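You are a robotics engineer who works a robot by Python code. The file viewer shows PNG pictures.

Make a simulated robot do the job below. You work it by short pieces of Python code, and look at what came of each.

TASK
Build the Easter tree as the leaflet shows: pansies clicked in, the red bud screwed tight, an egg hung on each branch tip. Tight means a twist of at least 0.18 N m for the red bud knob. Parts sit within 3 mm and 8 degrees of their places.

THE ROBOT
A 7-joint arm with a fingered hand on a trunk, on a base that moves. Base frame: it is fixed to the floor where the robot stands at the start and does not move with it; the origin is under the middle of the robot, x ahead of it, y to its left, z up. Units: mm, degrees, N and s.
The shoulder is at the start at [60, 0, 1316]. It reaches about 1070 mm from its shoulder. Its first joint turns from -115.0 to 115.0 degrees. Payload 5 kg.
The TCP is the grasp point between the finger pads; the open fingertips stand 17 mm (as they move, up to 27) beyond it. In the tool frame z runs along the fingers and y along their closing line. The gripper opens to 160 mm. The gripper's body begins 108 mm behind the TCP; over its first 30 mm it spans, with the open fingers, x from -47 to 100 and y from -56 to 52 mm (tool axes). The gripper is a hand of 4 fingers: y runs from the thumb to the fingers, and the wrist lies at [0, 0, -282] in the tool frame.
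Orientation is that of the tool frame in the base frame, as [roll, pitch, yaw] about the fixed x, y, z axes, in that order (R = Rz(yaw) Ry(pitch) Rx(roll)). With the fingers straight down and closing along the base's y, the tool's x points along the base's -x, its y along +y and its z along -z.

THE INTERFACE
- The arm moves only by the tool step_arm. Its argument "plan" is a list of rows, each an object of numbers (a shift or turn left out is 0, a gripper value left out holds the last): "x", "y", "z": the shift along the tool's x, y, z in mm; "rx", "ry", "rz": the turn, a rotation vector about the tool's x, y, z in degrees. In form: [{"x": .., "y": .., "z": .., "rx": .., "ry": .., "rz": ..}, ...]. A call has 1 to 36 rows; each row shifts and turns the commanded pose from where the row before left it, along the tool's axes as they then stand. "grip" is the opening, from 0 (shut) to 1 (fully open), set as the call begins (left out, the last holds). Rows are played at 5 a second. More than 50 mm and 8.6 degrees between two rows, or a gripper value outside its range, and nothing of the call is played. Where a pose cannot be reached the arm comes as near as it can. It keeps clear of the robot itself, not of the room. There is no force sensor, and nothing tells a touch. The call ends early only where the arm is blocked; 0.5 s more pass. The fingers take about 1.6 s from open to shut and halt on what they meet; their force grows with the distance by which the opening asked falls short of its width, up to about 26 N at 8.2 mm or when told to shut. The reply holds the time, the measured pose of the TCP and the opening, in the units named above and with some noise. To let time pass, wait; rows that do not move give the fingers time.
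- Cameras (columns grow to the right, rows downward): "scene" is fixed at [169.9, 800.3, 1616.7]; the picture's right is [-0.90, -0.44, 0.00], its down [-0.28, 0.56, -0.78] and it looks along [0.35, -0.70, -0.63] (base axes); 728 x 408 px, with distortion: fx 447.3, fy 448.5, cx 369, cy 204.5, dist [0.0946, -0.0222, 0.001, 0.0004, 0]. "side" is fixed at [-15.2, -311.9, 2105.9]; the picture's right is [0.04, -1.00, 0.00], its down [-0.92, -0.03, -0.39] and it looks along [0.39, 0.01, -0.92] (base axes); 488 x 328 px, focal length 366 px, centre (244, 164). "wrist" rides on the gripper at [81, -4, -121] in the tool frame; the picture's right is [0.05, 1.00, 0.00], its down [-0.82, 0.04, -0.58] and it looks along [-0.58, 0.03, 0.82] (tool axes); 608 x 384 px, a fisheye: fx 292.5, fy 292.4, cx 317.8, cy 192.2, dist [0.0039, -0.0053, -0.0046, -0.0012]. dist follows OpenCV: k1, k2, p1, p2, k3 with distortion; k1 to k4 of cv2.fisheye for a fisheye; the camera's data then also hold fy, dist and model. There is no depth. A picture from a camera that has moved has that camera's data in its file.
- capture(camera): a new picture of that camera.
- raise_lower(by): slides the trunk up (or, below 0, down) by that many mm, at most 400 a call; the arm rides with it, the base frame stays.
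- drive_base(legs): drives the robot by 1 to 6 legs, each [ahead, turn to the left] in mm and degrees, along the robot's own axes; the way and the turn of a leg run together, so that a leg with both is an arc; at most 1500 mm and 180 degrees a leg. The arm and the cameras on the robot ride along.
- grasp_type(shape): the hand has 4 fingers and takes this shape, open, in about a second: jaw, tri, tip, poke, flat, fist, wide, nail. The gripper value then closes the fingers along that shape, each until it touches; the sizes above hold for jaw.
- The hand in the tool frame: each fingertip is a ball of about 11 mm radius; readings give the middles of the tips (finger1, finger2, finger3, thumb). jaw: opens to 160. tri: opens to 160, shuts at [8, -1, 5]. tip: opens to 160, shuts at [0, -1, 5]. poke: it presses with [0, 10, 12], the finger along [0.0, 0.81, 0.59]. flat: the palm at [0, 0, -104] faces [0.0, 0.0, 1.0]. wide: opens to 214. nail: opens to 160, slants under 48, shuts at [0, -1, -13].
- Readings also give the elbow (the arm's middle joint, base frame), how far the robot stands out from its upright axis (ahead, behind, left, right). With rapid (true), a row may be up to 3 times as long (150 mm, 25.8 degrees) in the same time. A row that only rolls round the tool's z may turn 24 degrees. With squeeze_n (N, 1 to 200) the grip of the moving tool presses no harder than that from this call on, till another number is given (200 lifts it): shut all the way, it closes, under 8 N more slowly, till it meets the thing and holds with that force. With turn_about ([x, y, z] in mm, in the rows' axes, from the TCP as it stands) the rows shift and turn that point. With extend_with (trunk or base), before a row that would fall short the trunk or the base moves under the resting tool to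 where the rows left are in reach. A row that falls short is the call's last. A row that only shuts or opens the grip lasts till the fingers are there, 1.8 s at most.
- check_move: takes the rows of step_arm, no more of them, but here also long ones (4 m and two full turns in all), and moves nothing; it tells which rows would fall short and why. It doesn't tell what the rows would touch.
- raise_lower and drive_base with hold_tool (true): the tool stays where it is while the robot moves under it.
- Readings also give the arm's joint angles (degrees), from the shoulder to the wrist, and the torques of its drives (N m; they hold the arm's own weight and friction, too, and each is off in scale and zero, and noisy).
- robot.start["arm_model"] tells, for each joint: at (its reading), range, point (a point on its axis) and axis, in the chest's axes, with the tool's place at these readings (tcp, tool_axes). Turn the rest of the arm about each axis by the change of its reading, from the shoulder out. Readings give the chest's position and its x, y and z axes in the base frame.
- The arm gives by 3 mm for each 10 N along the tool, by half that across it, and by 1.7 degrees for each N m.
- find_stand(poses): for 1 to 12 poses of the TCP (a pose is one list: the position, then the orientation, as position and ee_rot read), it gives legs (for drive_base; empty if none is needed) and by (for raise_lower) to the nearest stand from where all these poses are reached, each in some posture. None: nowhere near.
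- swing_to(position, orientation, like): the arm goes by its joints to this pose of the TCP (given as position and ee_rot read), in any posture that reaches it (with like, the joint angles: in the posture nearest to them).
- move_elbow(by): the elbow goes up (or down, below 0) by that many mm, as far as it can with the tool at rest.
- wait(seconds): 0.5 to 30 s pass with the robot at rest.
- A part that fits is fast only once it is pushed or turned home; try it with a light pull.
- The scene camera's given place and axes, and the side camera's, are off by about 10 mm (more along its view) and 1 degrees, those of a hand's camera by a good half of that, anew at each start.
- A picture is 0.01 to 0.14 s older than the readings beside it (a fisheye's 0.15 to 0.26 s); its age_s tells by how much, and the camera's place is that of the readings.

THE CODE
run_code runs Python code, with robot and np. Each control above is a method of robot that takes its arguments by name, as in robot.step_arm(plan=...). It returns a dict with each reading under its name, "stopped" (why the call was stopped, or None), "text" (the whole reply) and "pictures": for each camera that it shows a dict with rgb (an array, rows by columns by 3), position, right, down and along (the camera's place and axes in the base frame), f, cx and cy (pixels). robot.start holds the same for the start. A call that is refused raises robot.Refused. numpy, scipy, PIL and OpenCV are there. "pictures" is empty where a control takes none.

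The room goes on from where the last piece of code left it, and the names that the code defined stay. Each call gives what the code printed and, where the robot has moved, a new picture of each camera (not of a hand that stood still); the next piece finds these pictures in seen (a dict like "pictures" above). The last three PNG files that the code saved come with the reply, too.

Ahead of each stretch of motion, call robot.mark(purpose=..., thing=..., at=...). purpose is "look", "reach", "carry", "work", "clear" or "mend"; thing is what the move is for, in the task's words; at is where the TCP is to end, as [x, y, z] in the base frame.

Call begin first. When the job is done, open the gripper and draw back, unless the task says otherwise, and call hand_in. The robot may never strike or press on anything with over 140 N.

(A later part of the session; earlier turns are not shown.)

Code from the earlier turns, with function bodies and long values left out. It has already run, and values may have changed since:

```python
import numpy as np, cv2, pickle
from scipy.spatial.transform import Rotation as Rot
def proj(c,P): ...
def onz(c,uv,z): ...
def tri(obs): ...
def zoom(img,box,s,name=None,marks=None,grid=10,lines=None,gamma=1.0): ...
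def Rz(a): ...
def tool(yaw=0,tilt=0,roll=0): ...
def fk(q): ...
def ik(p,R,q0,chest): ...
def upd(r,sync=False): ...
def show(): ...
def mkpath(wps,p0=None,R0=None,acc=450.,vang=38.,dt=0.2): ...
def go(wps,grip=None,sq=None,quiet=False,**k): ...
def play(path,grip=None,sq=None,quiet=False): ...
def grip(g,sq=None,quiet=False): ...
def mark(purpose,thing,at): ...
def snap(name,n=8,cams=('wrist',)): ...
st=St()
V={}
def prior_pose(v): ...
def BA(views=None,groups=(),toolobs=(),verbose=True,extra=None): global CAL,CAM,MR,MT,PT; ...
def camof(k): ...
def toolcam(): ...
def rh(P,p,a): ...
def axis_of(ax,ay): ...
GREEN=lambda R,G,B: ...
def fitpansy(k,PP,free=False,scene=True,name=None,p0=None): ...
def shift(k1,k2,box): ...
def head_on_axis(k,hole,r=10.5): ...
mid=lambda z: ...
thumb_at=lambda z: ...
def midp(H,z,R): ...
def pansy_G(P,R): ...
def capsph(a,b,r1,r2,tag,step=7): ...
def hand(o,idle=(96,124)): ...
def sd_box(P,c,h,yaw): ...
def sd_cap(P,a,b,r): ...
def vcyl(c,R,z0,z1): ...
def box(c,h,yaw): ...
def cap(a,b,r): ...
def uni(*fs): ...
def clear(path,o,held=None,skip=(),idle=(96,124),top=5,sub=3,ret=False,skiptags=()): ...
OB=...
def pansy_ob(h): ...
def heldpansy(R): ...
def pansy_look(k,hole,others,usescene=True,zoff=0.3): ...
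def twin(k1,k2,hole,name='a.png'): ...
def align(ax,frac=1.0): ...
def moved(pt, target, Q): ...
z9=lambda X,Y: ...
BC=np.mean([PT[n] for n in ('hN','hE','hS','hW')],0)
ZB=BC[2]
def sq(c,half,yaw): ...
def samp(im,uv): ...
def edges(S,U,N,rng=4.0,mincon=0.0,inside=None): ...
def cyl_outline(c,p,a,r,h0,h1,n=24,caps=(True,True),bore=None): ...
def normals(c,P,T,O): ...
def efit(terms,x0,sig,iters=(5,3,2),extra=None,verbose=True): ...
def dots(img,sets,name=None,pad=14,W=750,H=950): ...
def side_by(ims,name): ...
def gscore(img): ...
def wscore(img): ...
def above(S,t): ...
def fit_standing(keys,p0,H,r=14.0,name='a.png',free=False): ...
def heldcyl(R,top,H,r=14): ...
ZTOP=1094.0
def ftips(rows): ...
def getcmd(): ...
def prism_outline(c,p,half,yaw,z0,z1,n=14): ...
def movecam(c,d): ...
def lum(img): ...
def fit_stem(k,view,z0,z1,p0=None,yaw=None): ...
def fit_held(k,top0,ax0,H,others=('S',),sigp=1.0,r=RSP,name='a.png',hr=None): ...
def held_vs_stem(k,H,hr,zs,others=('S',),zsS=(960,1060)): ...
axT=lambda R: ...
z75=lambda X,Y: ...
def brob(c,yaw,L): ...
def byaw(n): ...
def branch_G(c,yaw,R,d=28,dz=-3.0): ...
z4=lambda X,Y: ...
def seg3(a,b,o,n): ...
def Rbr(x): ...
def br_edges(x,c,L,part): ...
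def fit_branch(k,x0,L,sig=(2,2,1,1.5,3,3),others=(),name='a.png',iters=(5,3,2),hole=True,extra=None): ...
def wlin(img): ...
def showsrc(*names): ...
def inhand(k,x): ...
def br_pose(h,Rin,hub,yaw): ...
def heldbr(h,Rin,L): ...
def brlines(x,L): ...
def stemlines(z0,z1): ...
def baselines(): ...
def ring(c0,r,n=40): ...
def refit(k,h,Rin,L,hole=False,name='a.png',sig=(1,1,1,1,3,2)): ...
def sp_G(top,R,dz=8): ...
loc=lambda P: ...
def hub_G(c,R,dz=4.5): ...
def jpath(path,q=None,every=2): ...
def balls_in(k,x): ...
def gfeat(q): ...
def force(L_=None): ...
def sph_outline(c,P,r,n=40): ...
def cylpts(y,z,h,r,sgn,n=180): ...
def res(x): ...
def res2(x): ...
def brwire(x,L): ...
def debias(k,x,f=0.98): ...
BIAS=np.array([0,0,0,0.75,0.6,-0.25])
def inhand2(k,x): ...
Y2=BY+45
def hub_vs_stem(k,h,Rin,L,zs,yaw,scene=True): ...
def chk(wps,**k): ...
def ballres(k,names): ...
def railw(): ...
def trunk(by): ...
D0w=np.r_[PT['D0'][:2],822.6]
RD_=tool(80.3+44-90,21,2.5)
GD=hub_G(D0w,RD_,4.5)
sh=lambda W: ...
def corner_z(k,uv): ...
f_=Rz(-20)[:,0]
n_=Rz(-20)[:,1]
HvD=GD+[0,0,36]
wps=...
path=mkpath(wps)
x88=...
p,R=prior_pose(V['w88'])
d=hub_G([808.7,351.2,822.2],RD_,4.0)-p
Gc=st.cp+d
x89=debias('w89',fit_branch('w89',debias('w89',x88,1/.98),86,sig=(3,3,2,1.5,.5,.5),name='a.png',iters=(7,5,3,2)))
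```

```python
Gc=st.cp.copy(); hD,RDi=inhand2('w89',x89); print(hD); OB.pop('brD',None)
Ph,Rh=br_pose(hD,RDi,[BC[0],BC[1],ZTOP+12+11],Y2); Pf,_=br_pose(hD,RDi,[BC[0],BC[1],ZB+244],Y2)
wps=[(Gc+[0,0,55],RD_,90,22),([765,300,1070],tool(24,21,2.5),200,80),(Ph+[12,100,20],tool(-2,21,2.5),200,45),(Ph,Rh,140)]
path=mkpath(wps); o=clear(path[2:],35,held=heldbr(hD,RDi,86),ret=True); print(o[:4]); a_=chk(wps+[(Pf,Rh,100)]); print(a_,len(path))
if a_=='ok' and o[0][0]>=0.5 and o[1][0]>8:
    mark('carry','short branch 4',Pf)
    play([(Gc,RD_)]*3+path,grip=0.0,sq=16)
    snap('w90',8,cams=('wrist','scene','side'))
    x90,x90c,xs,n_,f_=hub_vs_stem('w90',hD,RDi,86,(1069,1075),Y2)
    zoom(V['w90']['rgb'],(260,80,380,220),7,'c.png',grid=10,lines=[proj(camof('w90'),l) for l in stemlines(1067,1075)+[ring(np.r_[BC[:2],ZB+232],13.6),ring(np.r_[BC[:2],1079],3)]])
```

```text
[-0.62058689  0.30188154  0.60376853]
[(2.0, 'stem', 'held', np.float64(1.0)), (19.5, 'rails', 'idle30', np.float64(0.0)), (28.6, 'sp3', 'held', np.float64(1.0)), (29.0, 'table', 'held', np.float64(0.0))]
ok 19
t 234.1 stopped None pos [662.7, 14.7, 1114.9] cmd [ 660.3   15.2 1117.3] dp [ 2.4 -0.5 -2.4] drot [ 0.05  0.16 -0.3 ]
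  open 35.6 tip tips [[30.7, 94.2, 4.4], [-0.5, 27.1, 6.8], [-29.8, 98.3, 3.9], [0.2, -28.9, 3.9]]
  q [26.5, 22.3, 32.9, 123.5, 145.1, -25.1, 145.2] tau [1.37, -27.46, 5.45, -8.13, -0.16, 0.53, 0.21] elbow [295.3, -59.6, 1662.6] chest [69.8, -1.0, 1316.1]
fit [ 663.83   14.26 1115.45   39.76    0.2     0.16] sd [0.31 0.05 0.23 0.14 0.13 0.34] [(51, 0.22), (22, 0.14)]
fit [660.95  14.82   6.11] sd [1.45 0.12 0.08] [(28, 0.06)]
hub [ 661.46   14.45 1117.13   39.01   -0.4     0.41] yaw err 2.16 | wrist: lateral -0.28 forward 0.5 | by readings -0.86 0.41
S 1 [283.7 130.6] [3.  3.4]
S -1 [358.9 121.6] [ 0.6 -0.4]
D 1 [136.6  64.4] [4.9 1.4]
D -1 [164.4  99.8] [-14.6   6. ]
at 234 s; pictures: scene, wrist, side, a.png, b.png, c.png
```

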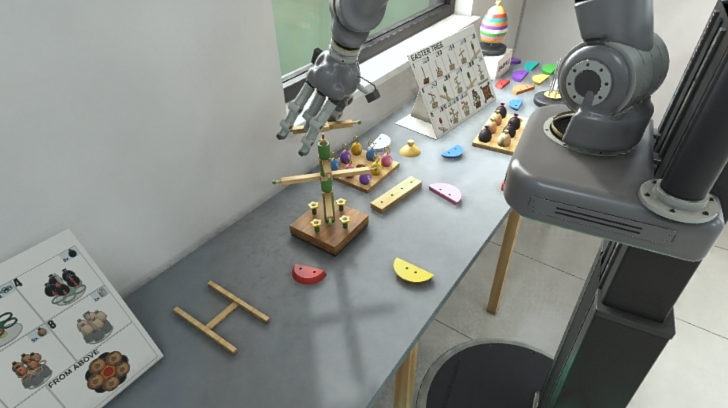

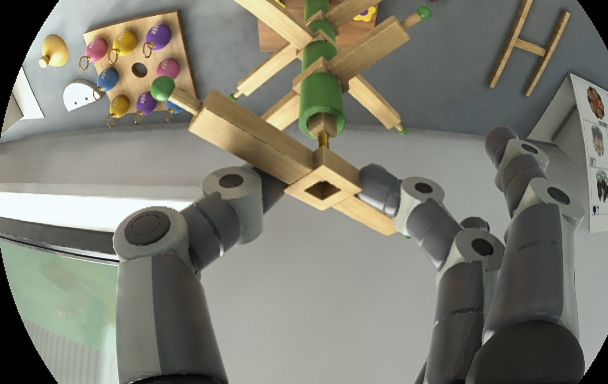

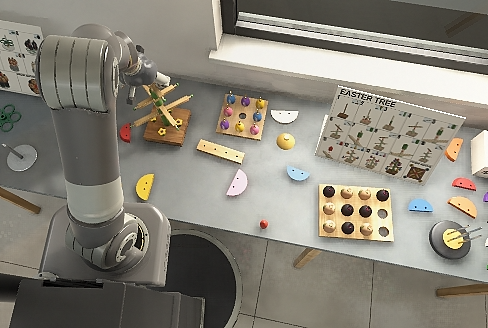

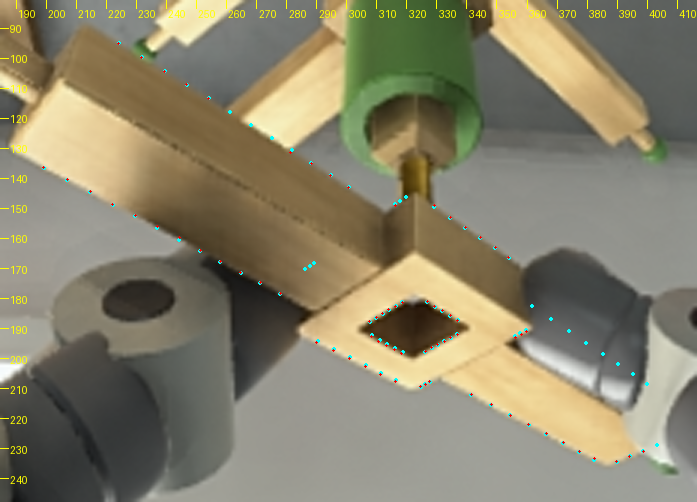

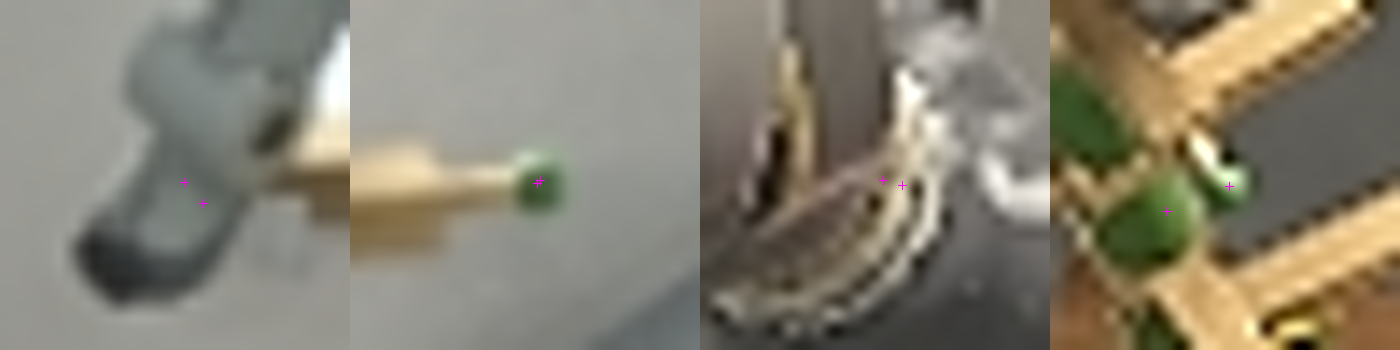

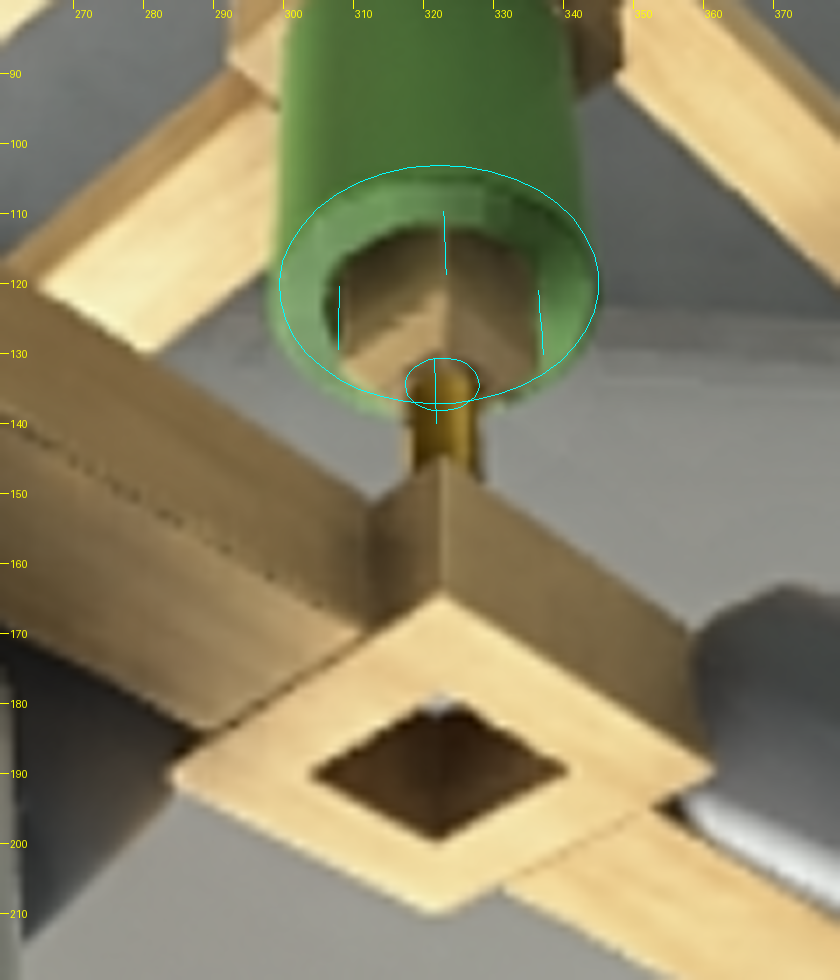

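```python
Q=Rz(-2.0); p1,R1_=moved(x90c[:3],x90c[:3]+0.25*n_+[0,0,-15],Q)
p2=p1+[0,0,ZB+244+0.3-(x90c[2]-0.4-15)]
go([(p1,R1_,45,4),(p2,R1_,24)]); print(force())
snap('w91',6,cams=('wrist','scene','side'))
print(shift('w90','w91',(150,75,240,135)),shift('w53_scene','w91_scene',(290,225,370,255)))
x91,x91c,xs,n_,f_=hub_vs_stem('w91',hD,RDi,86,(1069,1075),Y2); print(ZB+244)
zoom(V['w91']['rgb'],(260,100,380,240),7,'c.png',grid=10)
```

```text
t 235.9 stopped None pos [660.9, 14.8, 1079.4] cmd [ 660.4   15.5 1080.3] dp [ 0.5 -0.7 -0.9] drot [ 0.17  0.24 -0.07]
  open 35.4 tip tips [[30.7, 94.2, 4.4], [-0.5, 27.1, 6.8], [-29.8, 98.3, 3.9], [0.2, -28.9, 3.9]]
  q [18.7, 25.5, 24.5, 124.1, 136.5, -20.1, 153.7] tau [2.2, -29.44, 3.5, -5.5, -0.21, -0.07, 0.16] elbow [321.9, -49.6, 1647.0] chest [69.7, -0.9, 1316.1]
{2: (np.float64(0.4), np.float64(0.8)), 3: (np.float64(-1.65), np.float64(21.0)), 4: (np.float64(1.37), np.float64(4.1)), 6: (np.float64(-0.51), np.float64(11.2))}
[ 1.02 -0.81] [ 0.   -0.05]
fit [ 662.52   15.46 1079.45   37.82    0.47   -0.53] sd [0.31 0.06 0.22 0.15 0.15 0.37] [(49, 0.15), (19, 0.33)]
fit [661.06  14.96   6.02] sd [1.48 0.5  0.29] [(3, 0.47)]
hub [ 660.16   15.72 1081.12   37.07   -0.13   -0.28] yaw err 0.22 | wrist: lateral 0.54 forward -1.02 | by readings 0.12 -1.01
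S 1 [285.7 144.3] [3.2 3. ]
S -1 [359.7 136.6] [-0.4 -1.3]
D 1 [139.8  70.9] [2.7 3.7]
D -1 [165.4 106.6] [ 0.7 -1.7]
1079.3687701467843
at 236 s; pictures: scene, wrist, side, a.png, b.png, c.png
```

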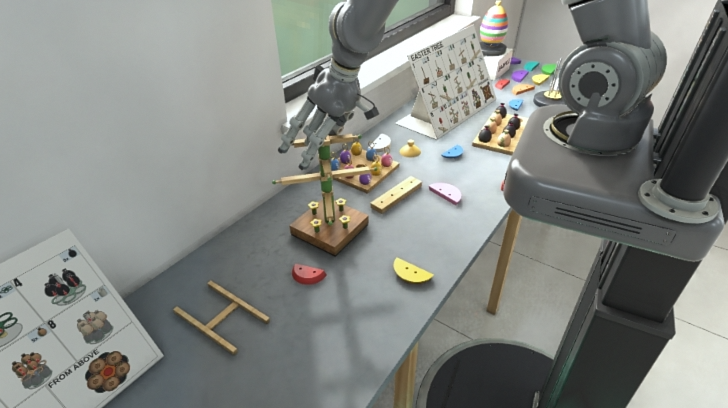

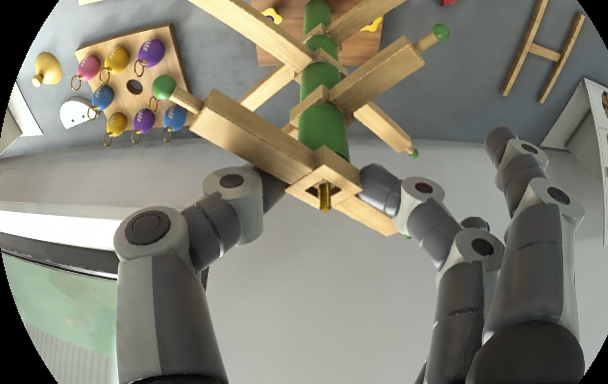

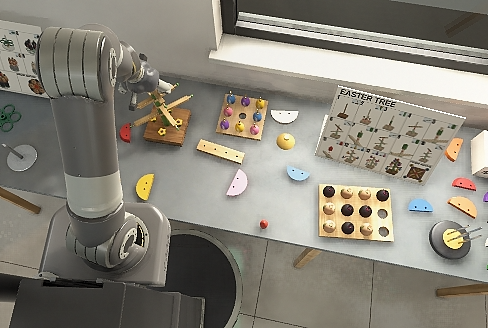

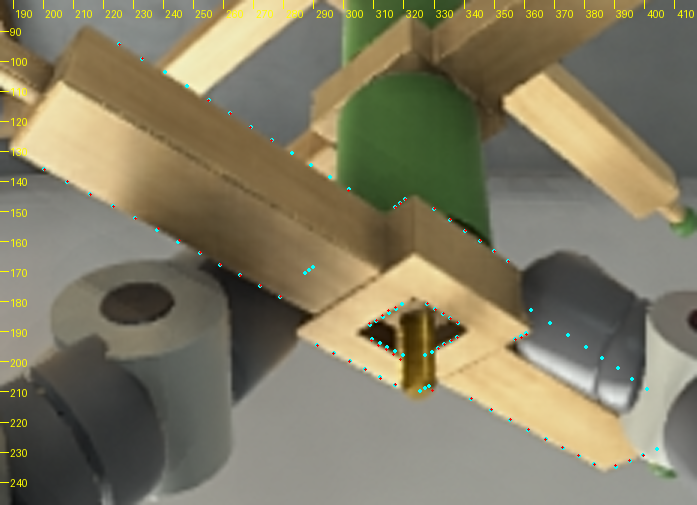

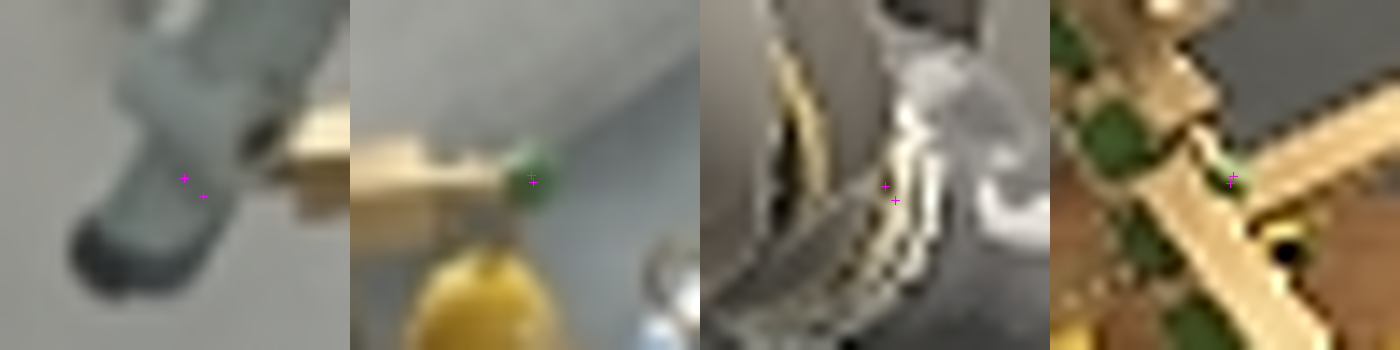

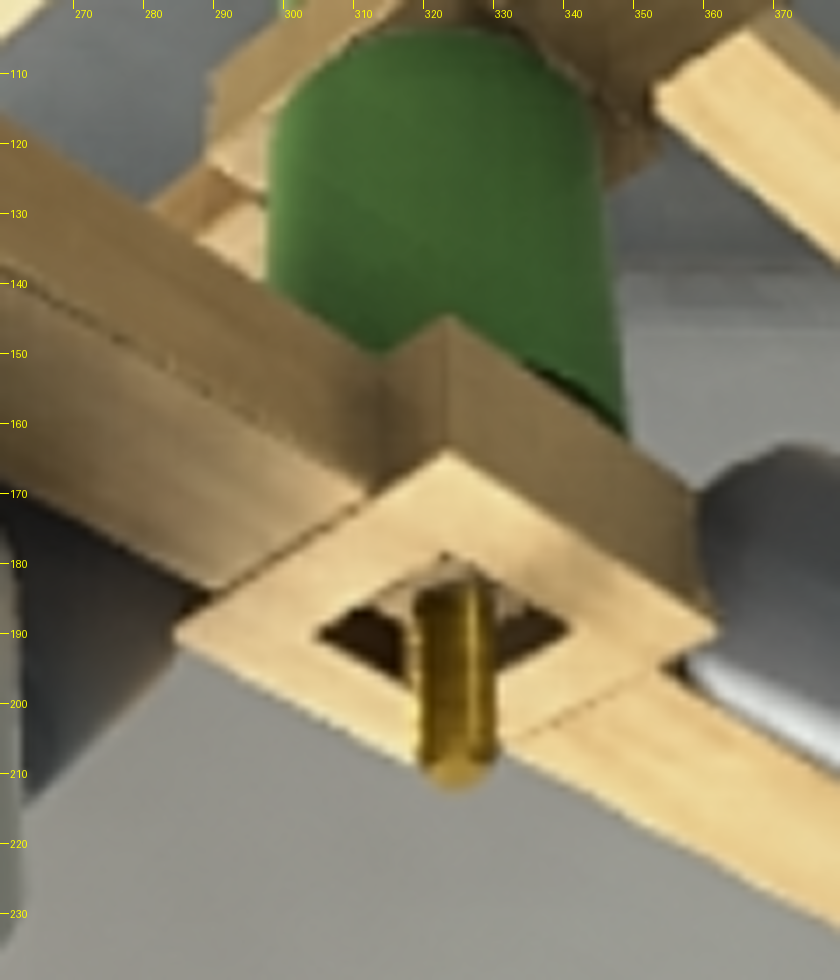

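```python
OB['br4']=brob(np.r_[BC[:2],ZB+244],37,86)
bud0=np.array([275,-372,820.]); cand=[]
for k in V:
    if k.endswith('_scene') or k.endswith('_side'): continue
    c=camof(k); u=proj(c,bud0)[0]; d=np.linalg.norm(bud0-c['position'])
    if 8<u[0]<600 and 8<u[1]<376 and np.hypot(u[0]-318,u[1]-192)<300 and (bud0-c['position'])@c['along']>0:
        px=V[k]['rgb'][int(u[1]),int(u[0])]
        if px[0]>1.8*px[1]: cand.append((round(d),k,u.round()))
cand.sort(key=lambda t:t[0]); print(cand)
ims=[]
for d,k,u in cand[:5]:
    h=int(292*35/d)+3; ims.append(zoom(V[k]['rgb'],(u[0]-h,u[1]-h,u[0]+h,u[1]+h),300/(2*h),grid=0))
side_by(ims,'a.png')
side_by([zoom(V['w83_scene']['rgb'],(492,170,522,200),20),zoom(V['w91_side']['rgb'],(250,210,278,238),20),zoom(V['w72']['rgb'],(150,140,215,225),7),zoom(V['w71']['rgb'],(160,130,215,215),7)],'b.png')
```

```text
[(470, 'w27', array([ 97., 265.])), (477, 'w26', array([102., 251.])), (478, 'w1', array([375., 177.])), (518, 'w0', array([368., 211.])), (651, 'w22', array([594., 263.])), (651, 'w23', array([593., 261.])), (651, 'w24', array([594., 265.])), (651, 'w25', array([594., 263.])), (655, 'w21', array([591., 256.])), (660, 'w20', array([590., 251.]))]
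at 236 s; pictures: a.png, b.png
```

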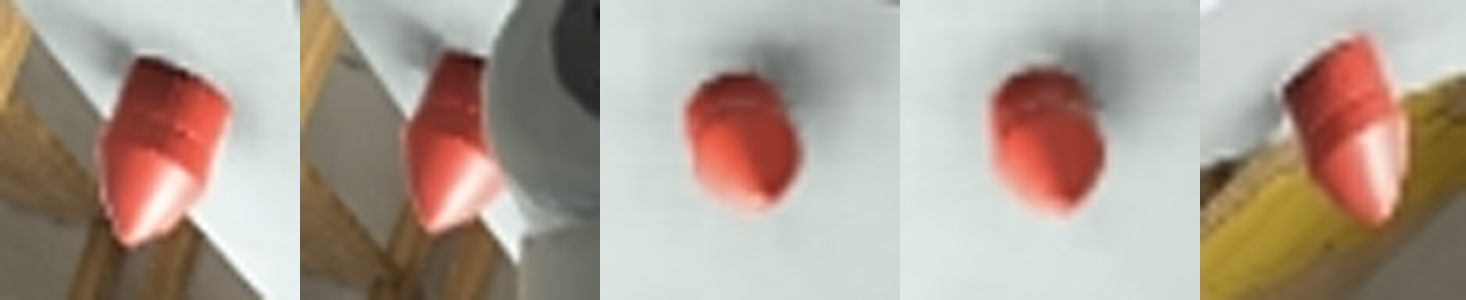

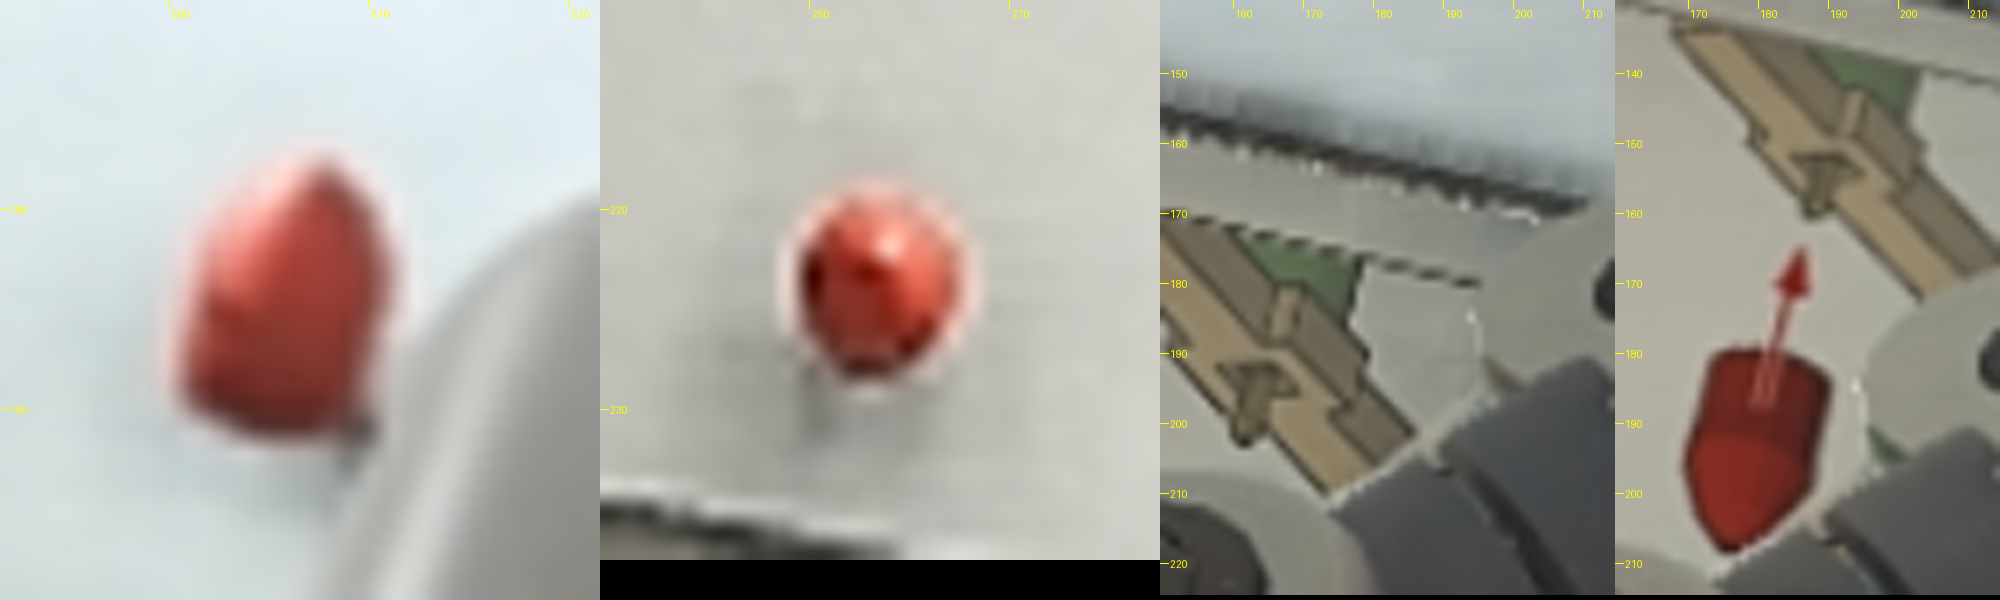

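```python
print(tri([(CAM['S'],(507.8,177.6)),(CAM['D'],(263.2,223.0))]))
budc=onz(CAM['D'],(263.3,223.3),825); print(budc)
budc=np.array([274.5,-371.5,800.]); OB['bud']=vcyl(budc[:2],13.5,800,845)
RBu=tool(175,0,1.5); GBu=budc+[0,0,16]-5*RBu[:,2]; HBu=GBu+[0,0,75]-10*Rz(175)[:,0]
f_=Rz(-9)[:,0]
wr=[(st.cp+[0,0,28]-2*f_,st.cR,90,12),(st.cp+[0,-25,45]-110*f_,st.cR,200)]
q=st.q.copy()
for p,R in mkpath(wr): q,e=ik(p,R,q,st.chest)
qa=q; qb,e=ik(HBu,RBu,[69,45,0,120,0,10,0],st.chest); print(qa.round(),qb.round(),e)
path=[]
for f in np.linspace(0,1,25):
    p,R,pts,_=fk(qa+f*(qb-qa)); path.append((p+st.chest,R))
for p,R in path[::3]: print(p.round(),'tilt',np.degrees(np.arccos(-R[2,2])).round())
clear(path,47); clear([(HBu,RBu),(GBu,RBu)],42,sub=20,skip=('bud',))
RT=tool(340,0,1.5); PT_=np.r_[BC[:2],ZTOP+10+16]-5*RT[:,2]
w2=[(GBu,RBu,60),(GBu+[0,0,80],RBu,100,40),([480,-220,1060],tool(250,0),220,80),(PT_+[-25,-60,14],tool(325,0),220,30),(PT_,RT,120)]
q=jpath(mkpath(w2,p0=HBu,R0=RBu,vang=42),q=qb,every=4)
# rows instead of a swing
w1=wr[:1]+[(wr[1][0],wr[1][1],200,40),([430,-220,1040],tool(80,10),220,80),(HBu+[10,15,40],tool(160,0),220,20),(HBu,RBu,150)]
print(chk(w1,vang=42),chk(w1+w2,vang=42)); q=jpath(mkpath(w1+w2,vang=42),every=4)
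```

```text
(array([ 274.00174078, -371.35851363,  841.82392992]), [array([0.5, 0.2]), array([ 0. , -0.4])])
[ 275.34921194 -372.40099455  825.        ]
[ 34.   7.  38. 142. 153. -17. 139.] [ 64.  45.  -3. 127.  11.   8.  14.] 0.024999007752761853
[ 552.    8. 1125.] tilt 21.0
[ 571.  -60. 1111.] tilt 22.0
[ 576. -127. 1091.] tilt 23.0
[ 567. -189. 1065.] tilt 23.0
[ 541. -245. 1035.] tilt 22.0
[ 499. -293. 1000.] tilt 19.0
[ 442. -331.  964.] tilt 14.0
[ 370. -357.  928.] tilt 8.0
[ 284. -372.  896.] tilt 2.0
clear [(17.1, 'br4', 'ftip', np.float64(0.15)), (39.1, 'bud', 'ttip', np.float64(1.0)), (58.7, 'br2', 'idle-30', np.float64(0.32)), (60.6, 'stem', 'idle-30', np.float64(0.12)), (62.9, 'sp3', 'idle-30', np.float64(0.15))]
clear [(2.8, 'table', 'ttip', np.float64(1.0)), (68.2, 'eggs2', 'idle30', np.float64(1.0)), (92.4, 'pink', 'tm', np.float64(1.0)), (125.0, 'blue', 'idle30', np.float64(0.85)), (194.6, 'rack', 'cam', np.float64(1.0))]
0 [ 64.  45.  -3. 127.  11.   8.  14.] 0.0
4 [ 66.  52.  -2. 125.  12.   3.  14.] 0.0
8 [ 67.  55.  -1. 123.  12.   1.  14.] 0.0
12 [ 60.  40.  -3. 130.   7.  10.  10.] 0.0
16 [ 46.  29.  -0. 133.  -6.  21.   0.] 0.0
20 [ 40.  22.   9. 128. -16.  35. -15.] 0.0
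24 [ 35.  21.  19. 122. -22.  44. -34.] 0.0
28 [ 30.  25.  27. 112. -30.  55. -56.] 0.0
32 [ 25.  30.  32. 106. -35.  57. -68.] 0.0
33 [ 25.  31.  33. 105. -35.  57. -69.] 0.0
ok ok
0 [ 18.  25.  24. 124. 136. -20. 154.] 0.0
4 [ 30.  11.  35. 138. 147. -18. 144.] 0.0
8 [ 78.  18.  64. 144. 161. -17.  79.] 0.0
12 [ 94.  36.  67. 138. 148. -35.  49.] 0.0
16 [101.  49.  66. 131. 140. -53.  21.] 0.0
20 [109.  58.  64. 131. 125. -60.  -8.] 0.0
24 [112.  57.  54. 130. 114. -51. -48.] 0.0
28 [112.  62.  48. 127. 102. -48. -67.] 0.0
32 [110.  68.  44. 124.  94. -47. -64.] 0.0
36 [111.  69.  43. 124.  93. -47. -64.] 0.0
40 [110.  58.  53. 131. 107. -50. -78.] 0.0
44 [102.  55.  66. 132. 120. -60. -99.] 0.0
48 [  91.   57.   77.  127.  132.  -72. -120.] 0.0
52 [  77.   61.   83.  120.  137.  -83. -139.] 0.0
56 [  62.   65.   87.  109.  141.  -95. -160.] 0.0
60 [  53.   70.   88.  105.  139.  -98. -170.] 0.0
at 236 s; pictures: scene, wrist, side
```

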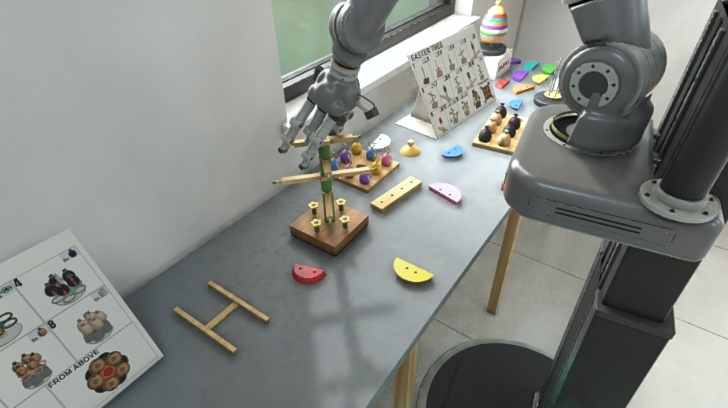

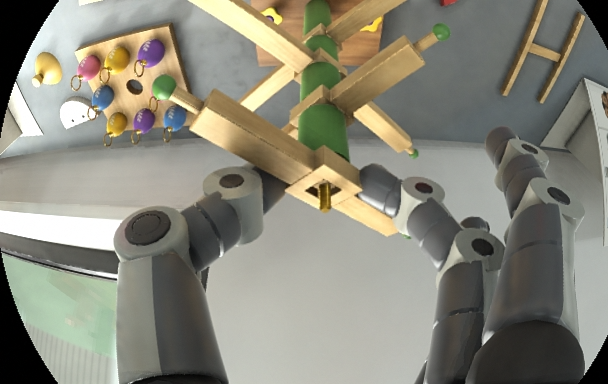

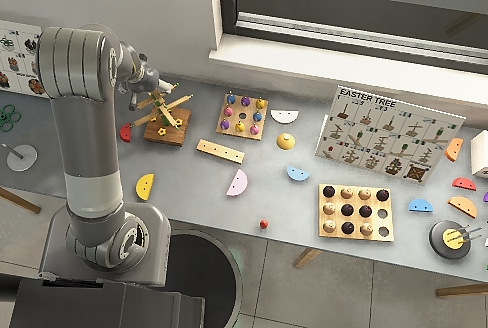

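```python
wr=[(st.cp+[0,0,28]-2*f_,st.cR,90,12),(st.cp+[-135,-50,48],st.cR,200)]
HBu=GBu+[0,0,85]-10*Rz(175)[:,0]
print(chk(wr)); clear(mkpath(wr)[2:],47)
mark('clear','short branch 4',wr[1][0]); grip(47.5/160,quiet=True); go(wr,grip=0.27)
qa=st.q.copy(); qb,e=ik(HBu,RBu,[69,45,0,120,0,10,0],st.chest)
path=[]
for f in np.linspace(0,1,25):
    p,R,pts,_=fk(qa+f*(qb-qa)); path.append((p+st.chest,R))
o=clear(path,43,ret=True); print(o[:4])
def eul(R): e=Rot.from_matrix(R).as_euler('xyz',degrees=True); return [float(v) for v in e]
print(eul(st.R),st.r['ee_rot'])
def swing(p,R,like):
    r=robot.swing_to(position=[float(v) for v in p],orientation=eul(R),like=[float(v) for v in like]); upd(r); st.cp=np.array(p,float); st.cR=R.copy(); st.log[-1]['cp']=st.cp.copy(); st.log[-1]['cR']=st.cR.copy(); getcmd(); show()
if o[0][0]>25:
    mark('reach','red bud',GBu); swing(HBu,RBu,qb)
    snap('w92',2); snap('w92',8,cams=('wrist','scene','side'))
    u=proj(camof('w92'),budc+[0,0,22])[0]; zoom(V['w92']['rgb'],(u[0]-50,u[1]-50,u[0]+50,u[1]+50),9,'a.png',marks=proj(camof('w92'),[budc+[0,0,43],budc]))
    zoom(V['w92_scene']['rgb'],(265,115,385,260),6.5,'b.png',lines=[proj(CAM['S'],l) for l in brlines(np.r_[BC[:2],ZB+244,37,0,0],86)])
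```

```text
ok
clear [(12.3, 'stem', 'ftip', np.float64(0.07)), (13.3, 'br4', 'ttip', np.float64(0.0)), (28.7, 'sp3', 'ftip', np.float64(0.0)), (59.7, 'br3', 'ttip', np.float64(0.0)), (72.7, 'sp2', 'ttip', np.float64(0.0))]
t 239.2 stopped None pos [525.7, -33.9, 1127.5] cmd [ 525.4  -34.5 1128.3] dp [ 0.3  0.6 -0.8] drot [-0.08 -0.02 -0.14]
  open 42.7 tip tips [[29.8, 124.6, -14.7], [-0.8, 31.8, 6.4], [-30.4, 124.1, -13.6], [0.8, -33.7, 3.7]]
  q [63.4, 4.0, 59.5, 145.4, 165.0, -14.4, 118.3] tau [1.46, -10.28, 2.56, -7.15, -0.04, 0.61, 0.18] elbow [183.1, -27.0, 1701.5] chest [69.7, -1.2, 1316.1]
[(38.2, 'br4', 'idle-30', np.float64(0.19)), (47.4, 'bud', 'ttip', np.float64(1.0)), (81.7, 'stem', 'idle-30', np.float64(0.07)), (87.8, 'table', 'ttip', np.float64(1.0))]
[177.8, 20.600000000000005, 167.9] [177.8, 20.6, 167.9]
cmd fix [ 0.08 -0.21  0.26] [-0.     0.007 -0.001] rms 0.49
t 244.5 stopped None pos [285.6, -372.6, 905.6] cmd [ 284.6 -372.4  906.3] dp [ 1.  -0.2 -0.7] drot [0.23 0.28 0.1 ]
  open 42.8 tip tips [[29.8, 124.6, -14.7], [-0.8, 31.8, 6.4], [-30.1, 123.6, -14.3], [0.8, -33.7, 3.7]]
  q [62.9, 43.5, -4.3, 127.2, 11.8, 9.7, 12.5] tau [1.52, -33.18, 1.21, -2.86, 0.02, -0.03, 0.14] elbow [262.9, -263.0, 1569.3] chest [69.6, -1.4, 1315.8]
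at 245 s; pictures: scene, wrist, side, a.png, b.png
```

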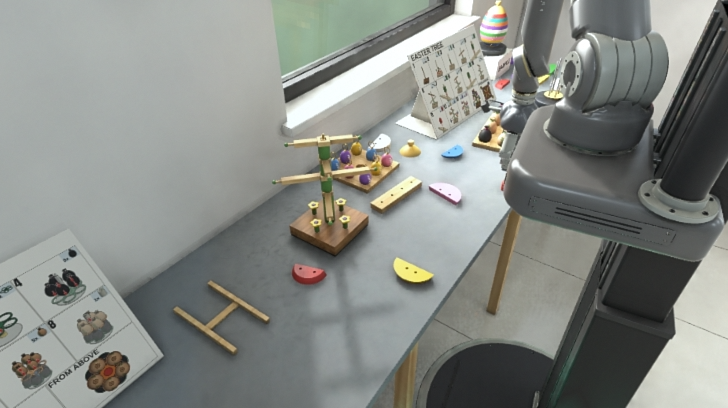

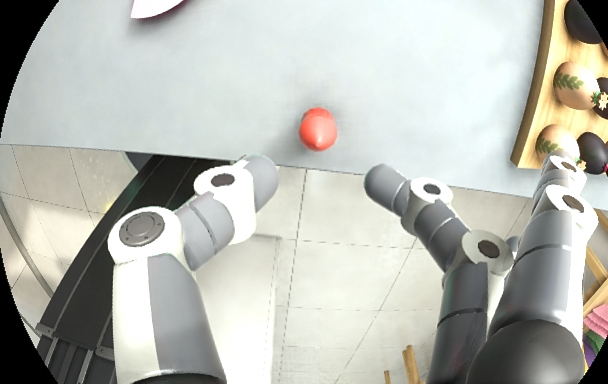

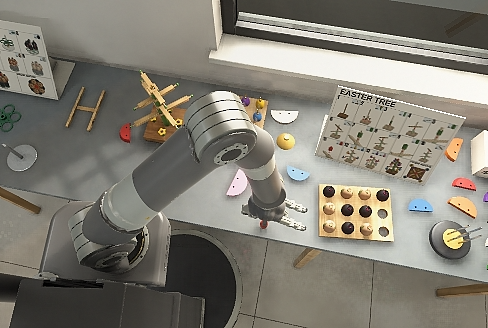

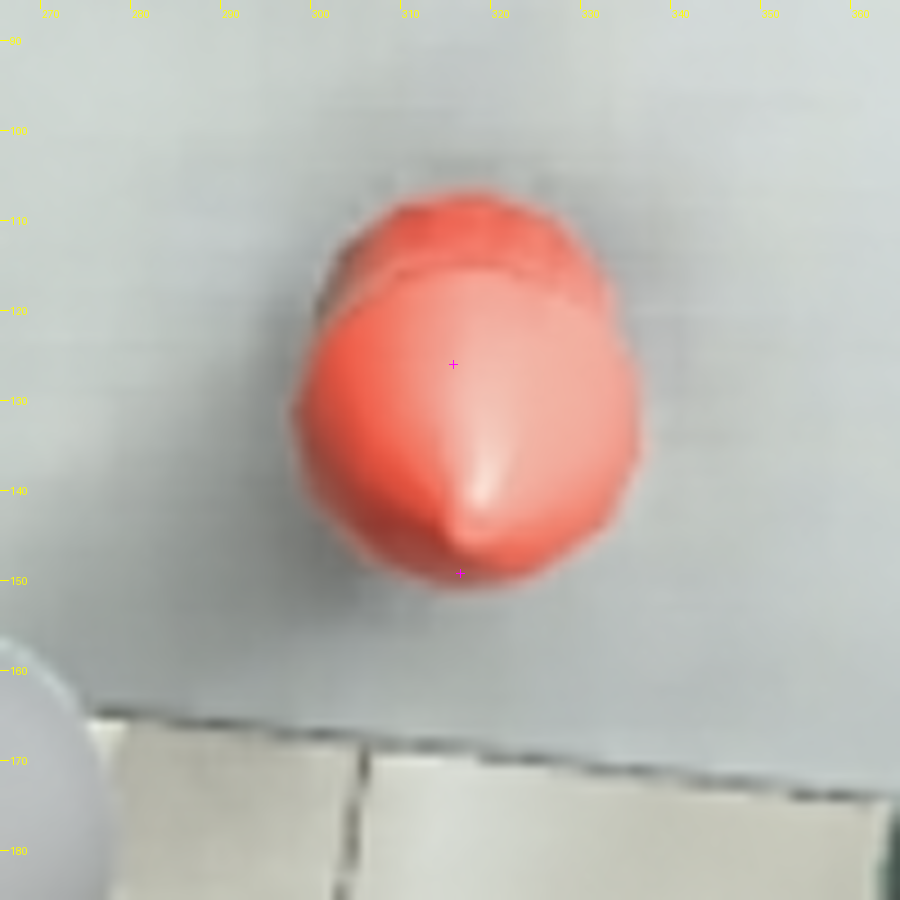

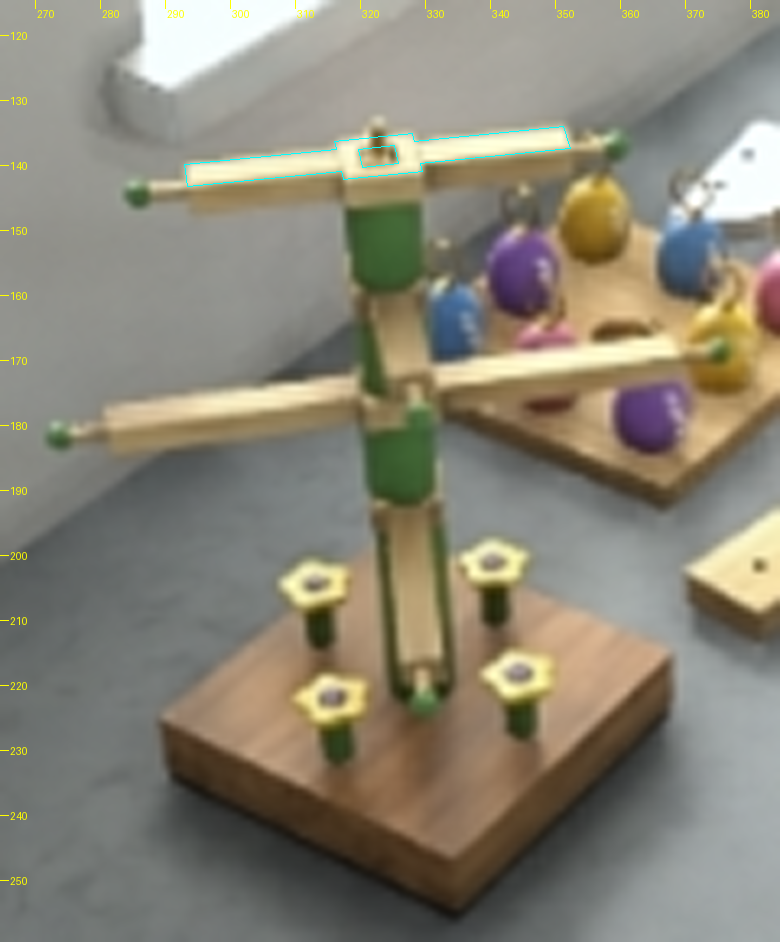

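```python
def rscore(img): f=img.astype(np.float32); return (f[...,0]-0.5*(f[...,1]+f[...,2]))/(f.sum(2)/3+15)
def redlin(img): f=img.astype(np.float32); return np.minimum((f[...,0]-0.5*(f[...,1]+f[...,2]))/100,0.35)
c=camof('w92'); S=redlin(V['w92']['rgb'])
xb,sets=efit([(c,S,lambda x,c:cyl_outline(c,x[:3],np.array([0,0,1.]),x[3],0,x[4],n=8),0.3,0.02,above(S,0.1))],[276,-372,800,13.5,22],[3,3,0.7,1,4])
dots(V['w92']['rgb'],sets,'a.png')
print(onz(c,(316.7,145.5),842))
ims=[]
prof=np.array([(13.3,0),(13.3,22),(9.5,32),(2,42),(0,42.5)])
def revwire(c,p,prof,a=np.array([0,0,1.])):
    P=np.concatenate([ring(np.array(p)+h*a,max(r,0.01),60) for r,h in prof]); U=proj(c,P).astype(np.float32); H=cv2.convexHull(U)[:,0]; return [np.r_[H,H[:1]]]
for k in('w27','w22'):
    c=camof(k); u=proj(c,xb[:3]+[0,0,20])[0]; ims.append(zoom(V[k]['rgb'],(u[0]-20,u[1]-20,u[0]+20,u[1]+20),14,grid=0,lines=revwire(c,xb[:3],prof)))
u=proj(CAM['S'],xb[:3]+[0,0,20])[0]; ims.append(zoom(V['w83_scene']['rgb'],(u[0]-12,u[1]-12,u[0]+12,u[1]+12),20,grid=0,lines=revwire(CAM['S'],xb[:3],prof)))
side_by(ims,'b.png')
```

```text
fit [ 276.99 -372.7   800.03   14.94   22.43] sd [0.32 0.06 0.7  0.11 0.57] [(44, 0.22)]
[ 276.91418299 -371.57907111  842.        ]
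at 245 s; pictures: a.png, b.png
```

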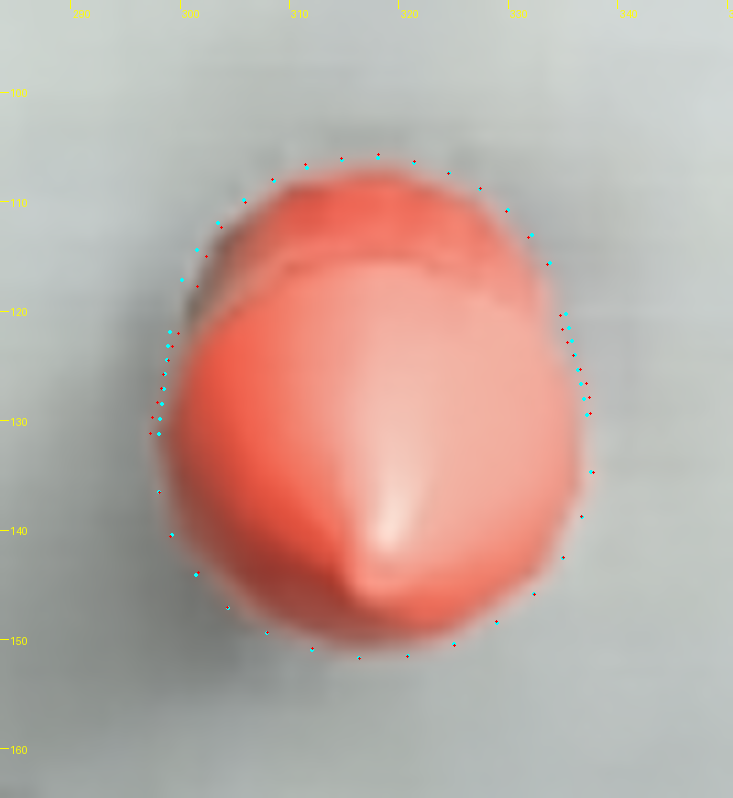

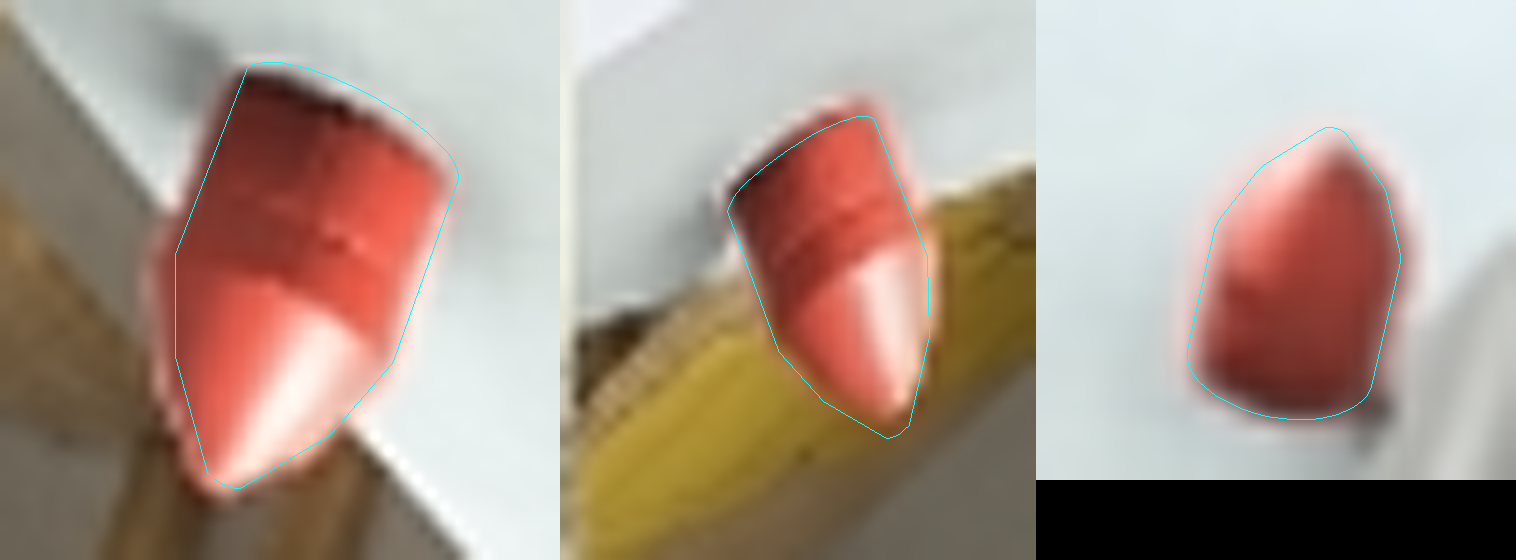

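```python
RBu=tool(175,0,0); p,R=prior_pose(V['w92']); budv=np.array([276.9,-372.3,800.])
Gc=st.cp+(budv+[0,0,16.5]-5*RBu[:,2]-p)
go([(Gc+[0,0,38],RBu,100,12),(Gc,RBu,50)]); print(force())
snap('w93',8)
c=camof('w93'); p,R=prior_pose(V['w93']); prof=np.array([(13,0),(13,13),(14.1,22),(10,32),(2,42),(0,42.5)])
zoom(V['w93']['rgb'],(240,130,410,250),8,'a.png',lines=revwire(c,budv,prof)+[proj(c,ring(budv+[0,0,22],14.1))],marks=proj(c,[budv+[0,0,42]]))
```

```text
t 246.2 stopped None pos [275.8, -371.7, 820.8] cmd [ 276.5 -371.6  821.6] dp [-0.7 -0.1 -0.8] drot [-0.01 -0.1   0.  ]
  open 42.8 tip tips [[29.8, 124.6, -14.7], [-0.8, 31.8, 6.4], [-30.1, 123.6, -14.3], [0.8, -33.7, 3.7]]
  q [68.0, 56.8, -0.7, 121.0, 13.2, 2.6, 12.1] tau [1.53, -36.79, 2.16, -0.92, 0.05, -0.01, 0.1] elbow [259.3, -318.4, 1494.7] chest [69.1, -0.5, 1315.9]
{2: (np.float64(-0.53), np.float64(-1.3)), 3: (np.float64(-0.15), np.float64(-34.7)), 4: (np.float64(0.12), np.float64(2.3)), 6: (np.float64(-0.11), np.float64(-951.9))}
at 246 s; pictures: scene, wrist, side, a.png
```

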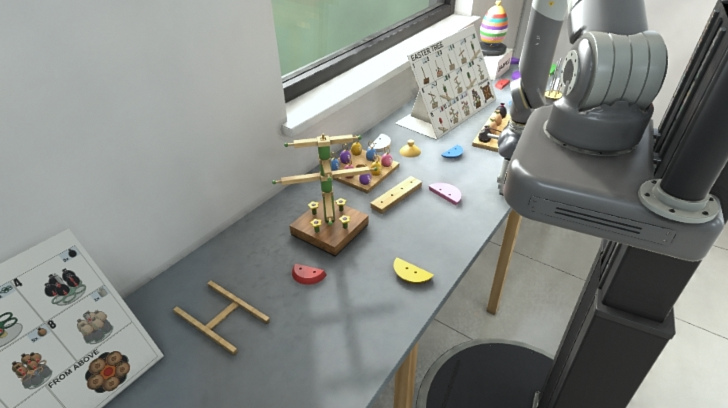

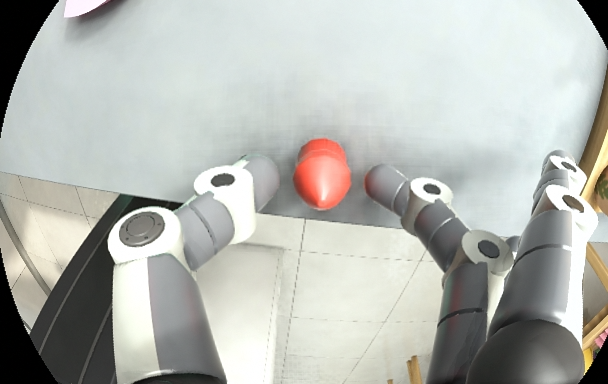

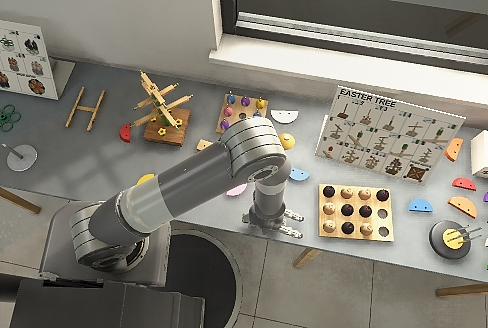

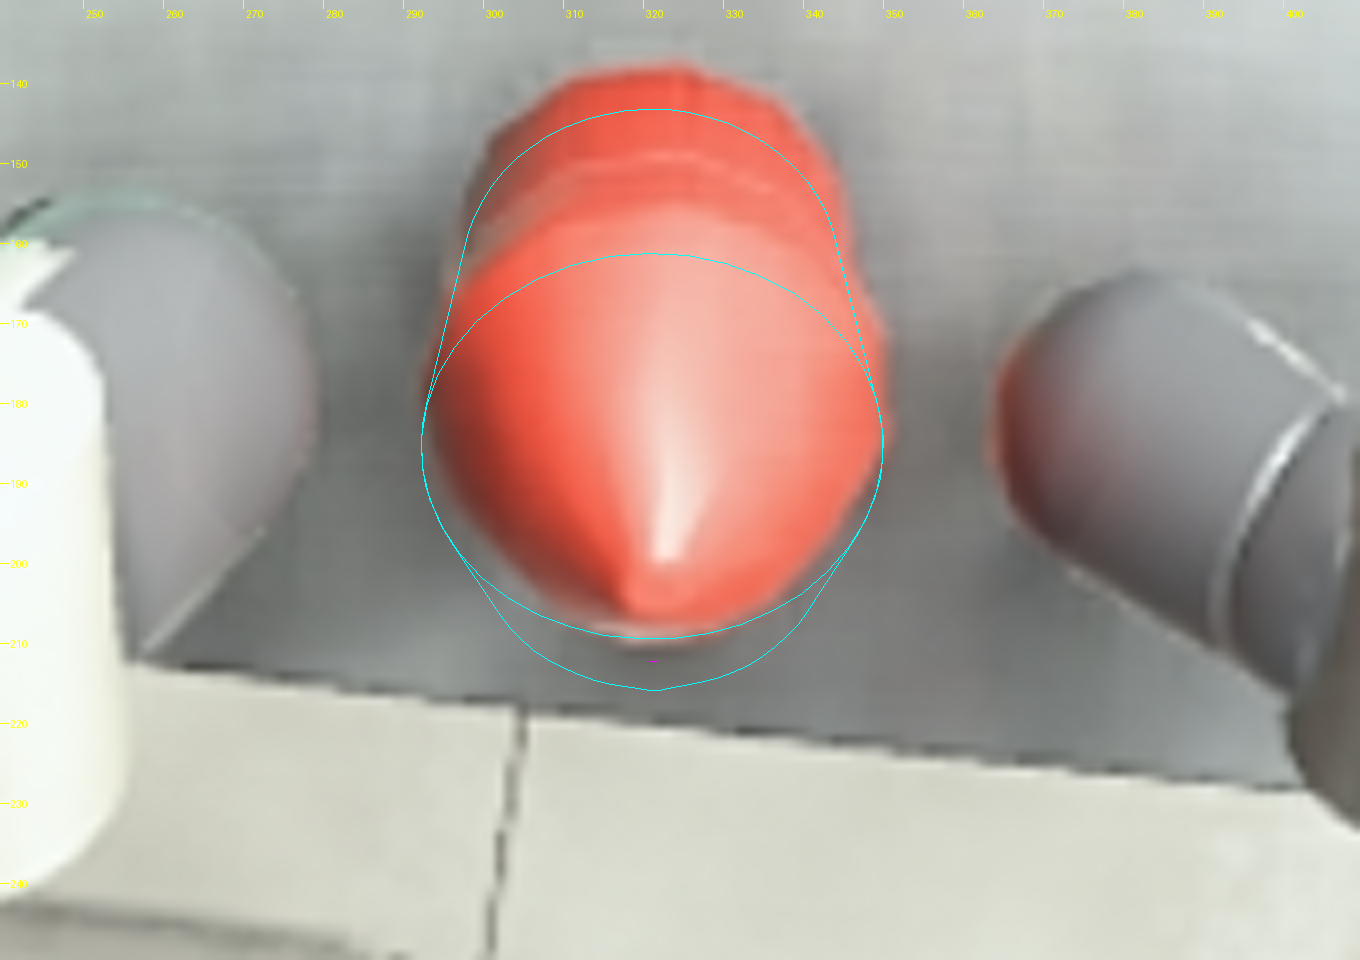

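```python
for k,uvs in (('w92',[(276,164.7),(363,174.3)]),('w93',[(258,212.3),(400,228.2)])):
    c=camof(k); A,B=[onz(c,u,800) for u in uvs]; print(k,A.round(1),B.round(1),'x at y=-372:',round(A[0]+(B[0]-A[0])*(-372-A[1])/(B[1]-A[1]),1),V[k]['tp'],prior_pose(V[k])[0].round(1))
c=camof('w93')
print('bottom near rim',onz(c,(321.5,137.4),800),'wide rim near',onz(c,(321.5,155.3),821.5),'tip',onz(c,(321,207),842))
c=camof('w92')
print('bottom near rim',onz(c,(317,106.7),800),'wide rim near',onz(c,(317,115.3),821.5),'tip',onz(c,(317,145.5),842))
print(proj(toolcam(),V['w93']['tips'][[1,3]]))
```

```text
w92 [ 239.  -335.2  800. ] [ 226.5 -413.2  800. ] x at y=-372: 233.1 [ 285.6 -372.6  905.6] [ 285.  -373.1  906.2]
w93 [ 243.9 -332.4  800. ] [ 228.5 -423.8  800. ] x at y=-372: 237.2 [ 275.8 -371.7  820.8] [ 275.8 -372.4  821.4]
bottom near rim [ 293.27170162 -372.87014462  800.        ] wide rim near [ 293.82679813 -372.75690027  821.5       ] tip [ 279.79646971 -372.22218825  842.        ]
bottom near rim [ 291.32343799 -372.79514804  800.        ] wide rim near [ 291.73807425 -372.45794731  821.5       ] tip [ 276.90773089 -371.78661858  842.        ]
[[381.9501024  185.70996746]
 [254.74716887 178.76452128]]
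at 246 s; pictures: none, as the robot has not moved
```

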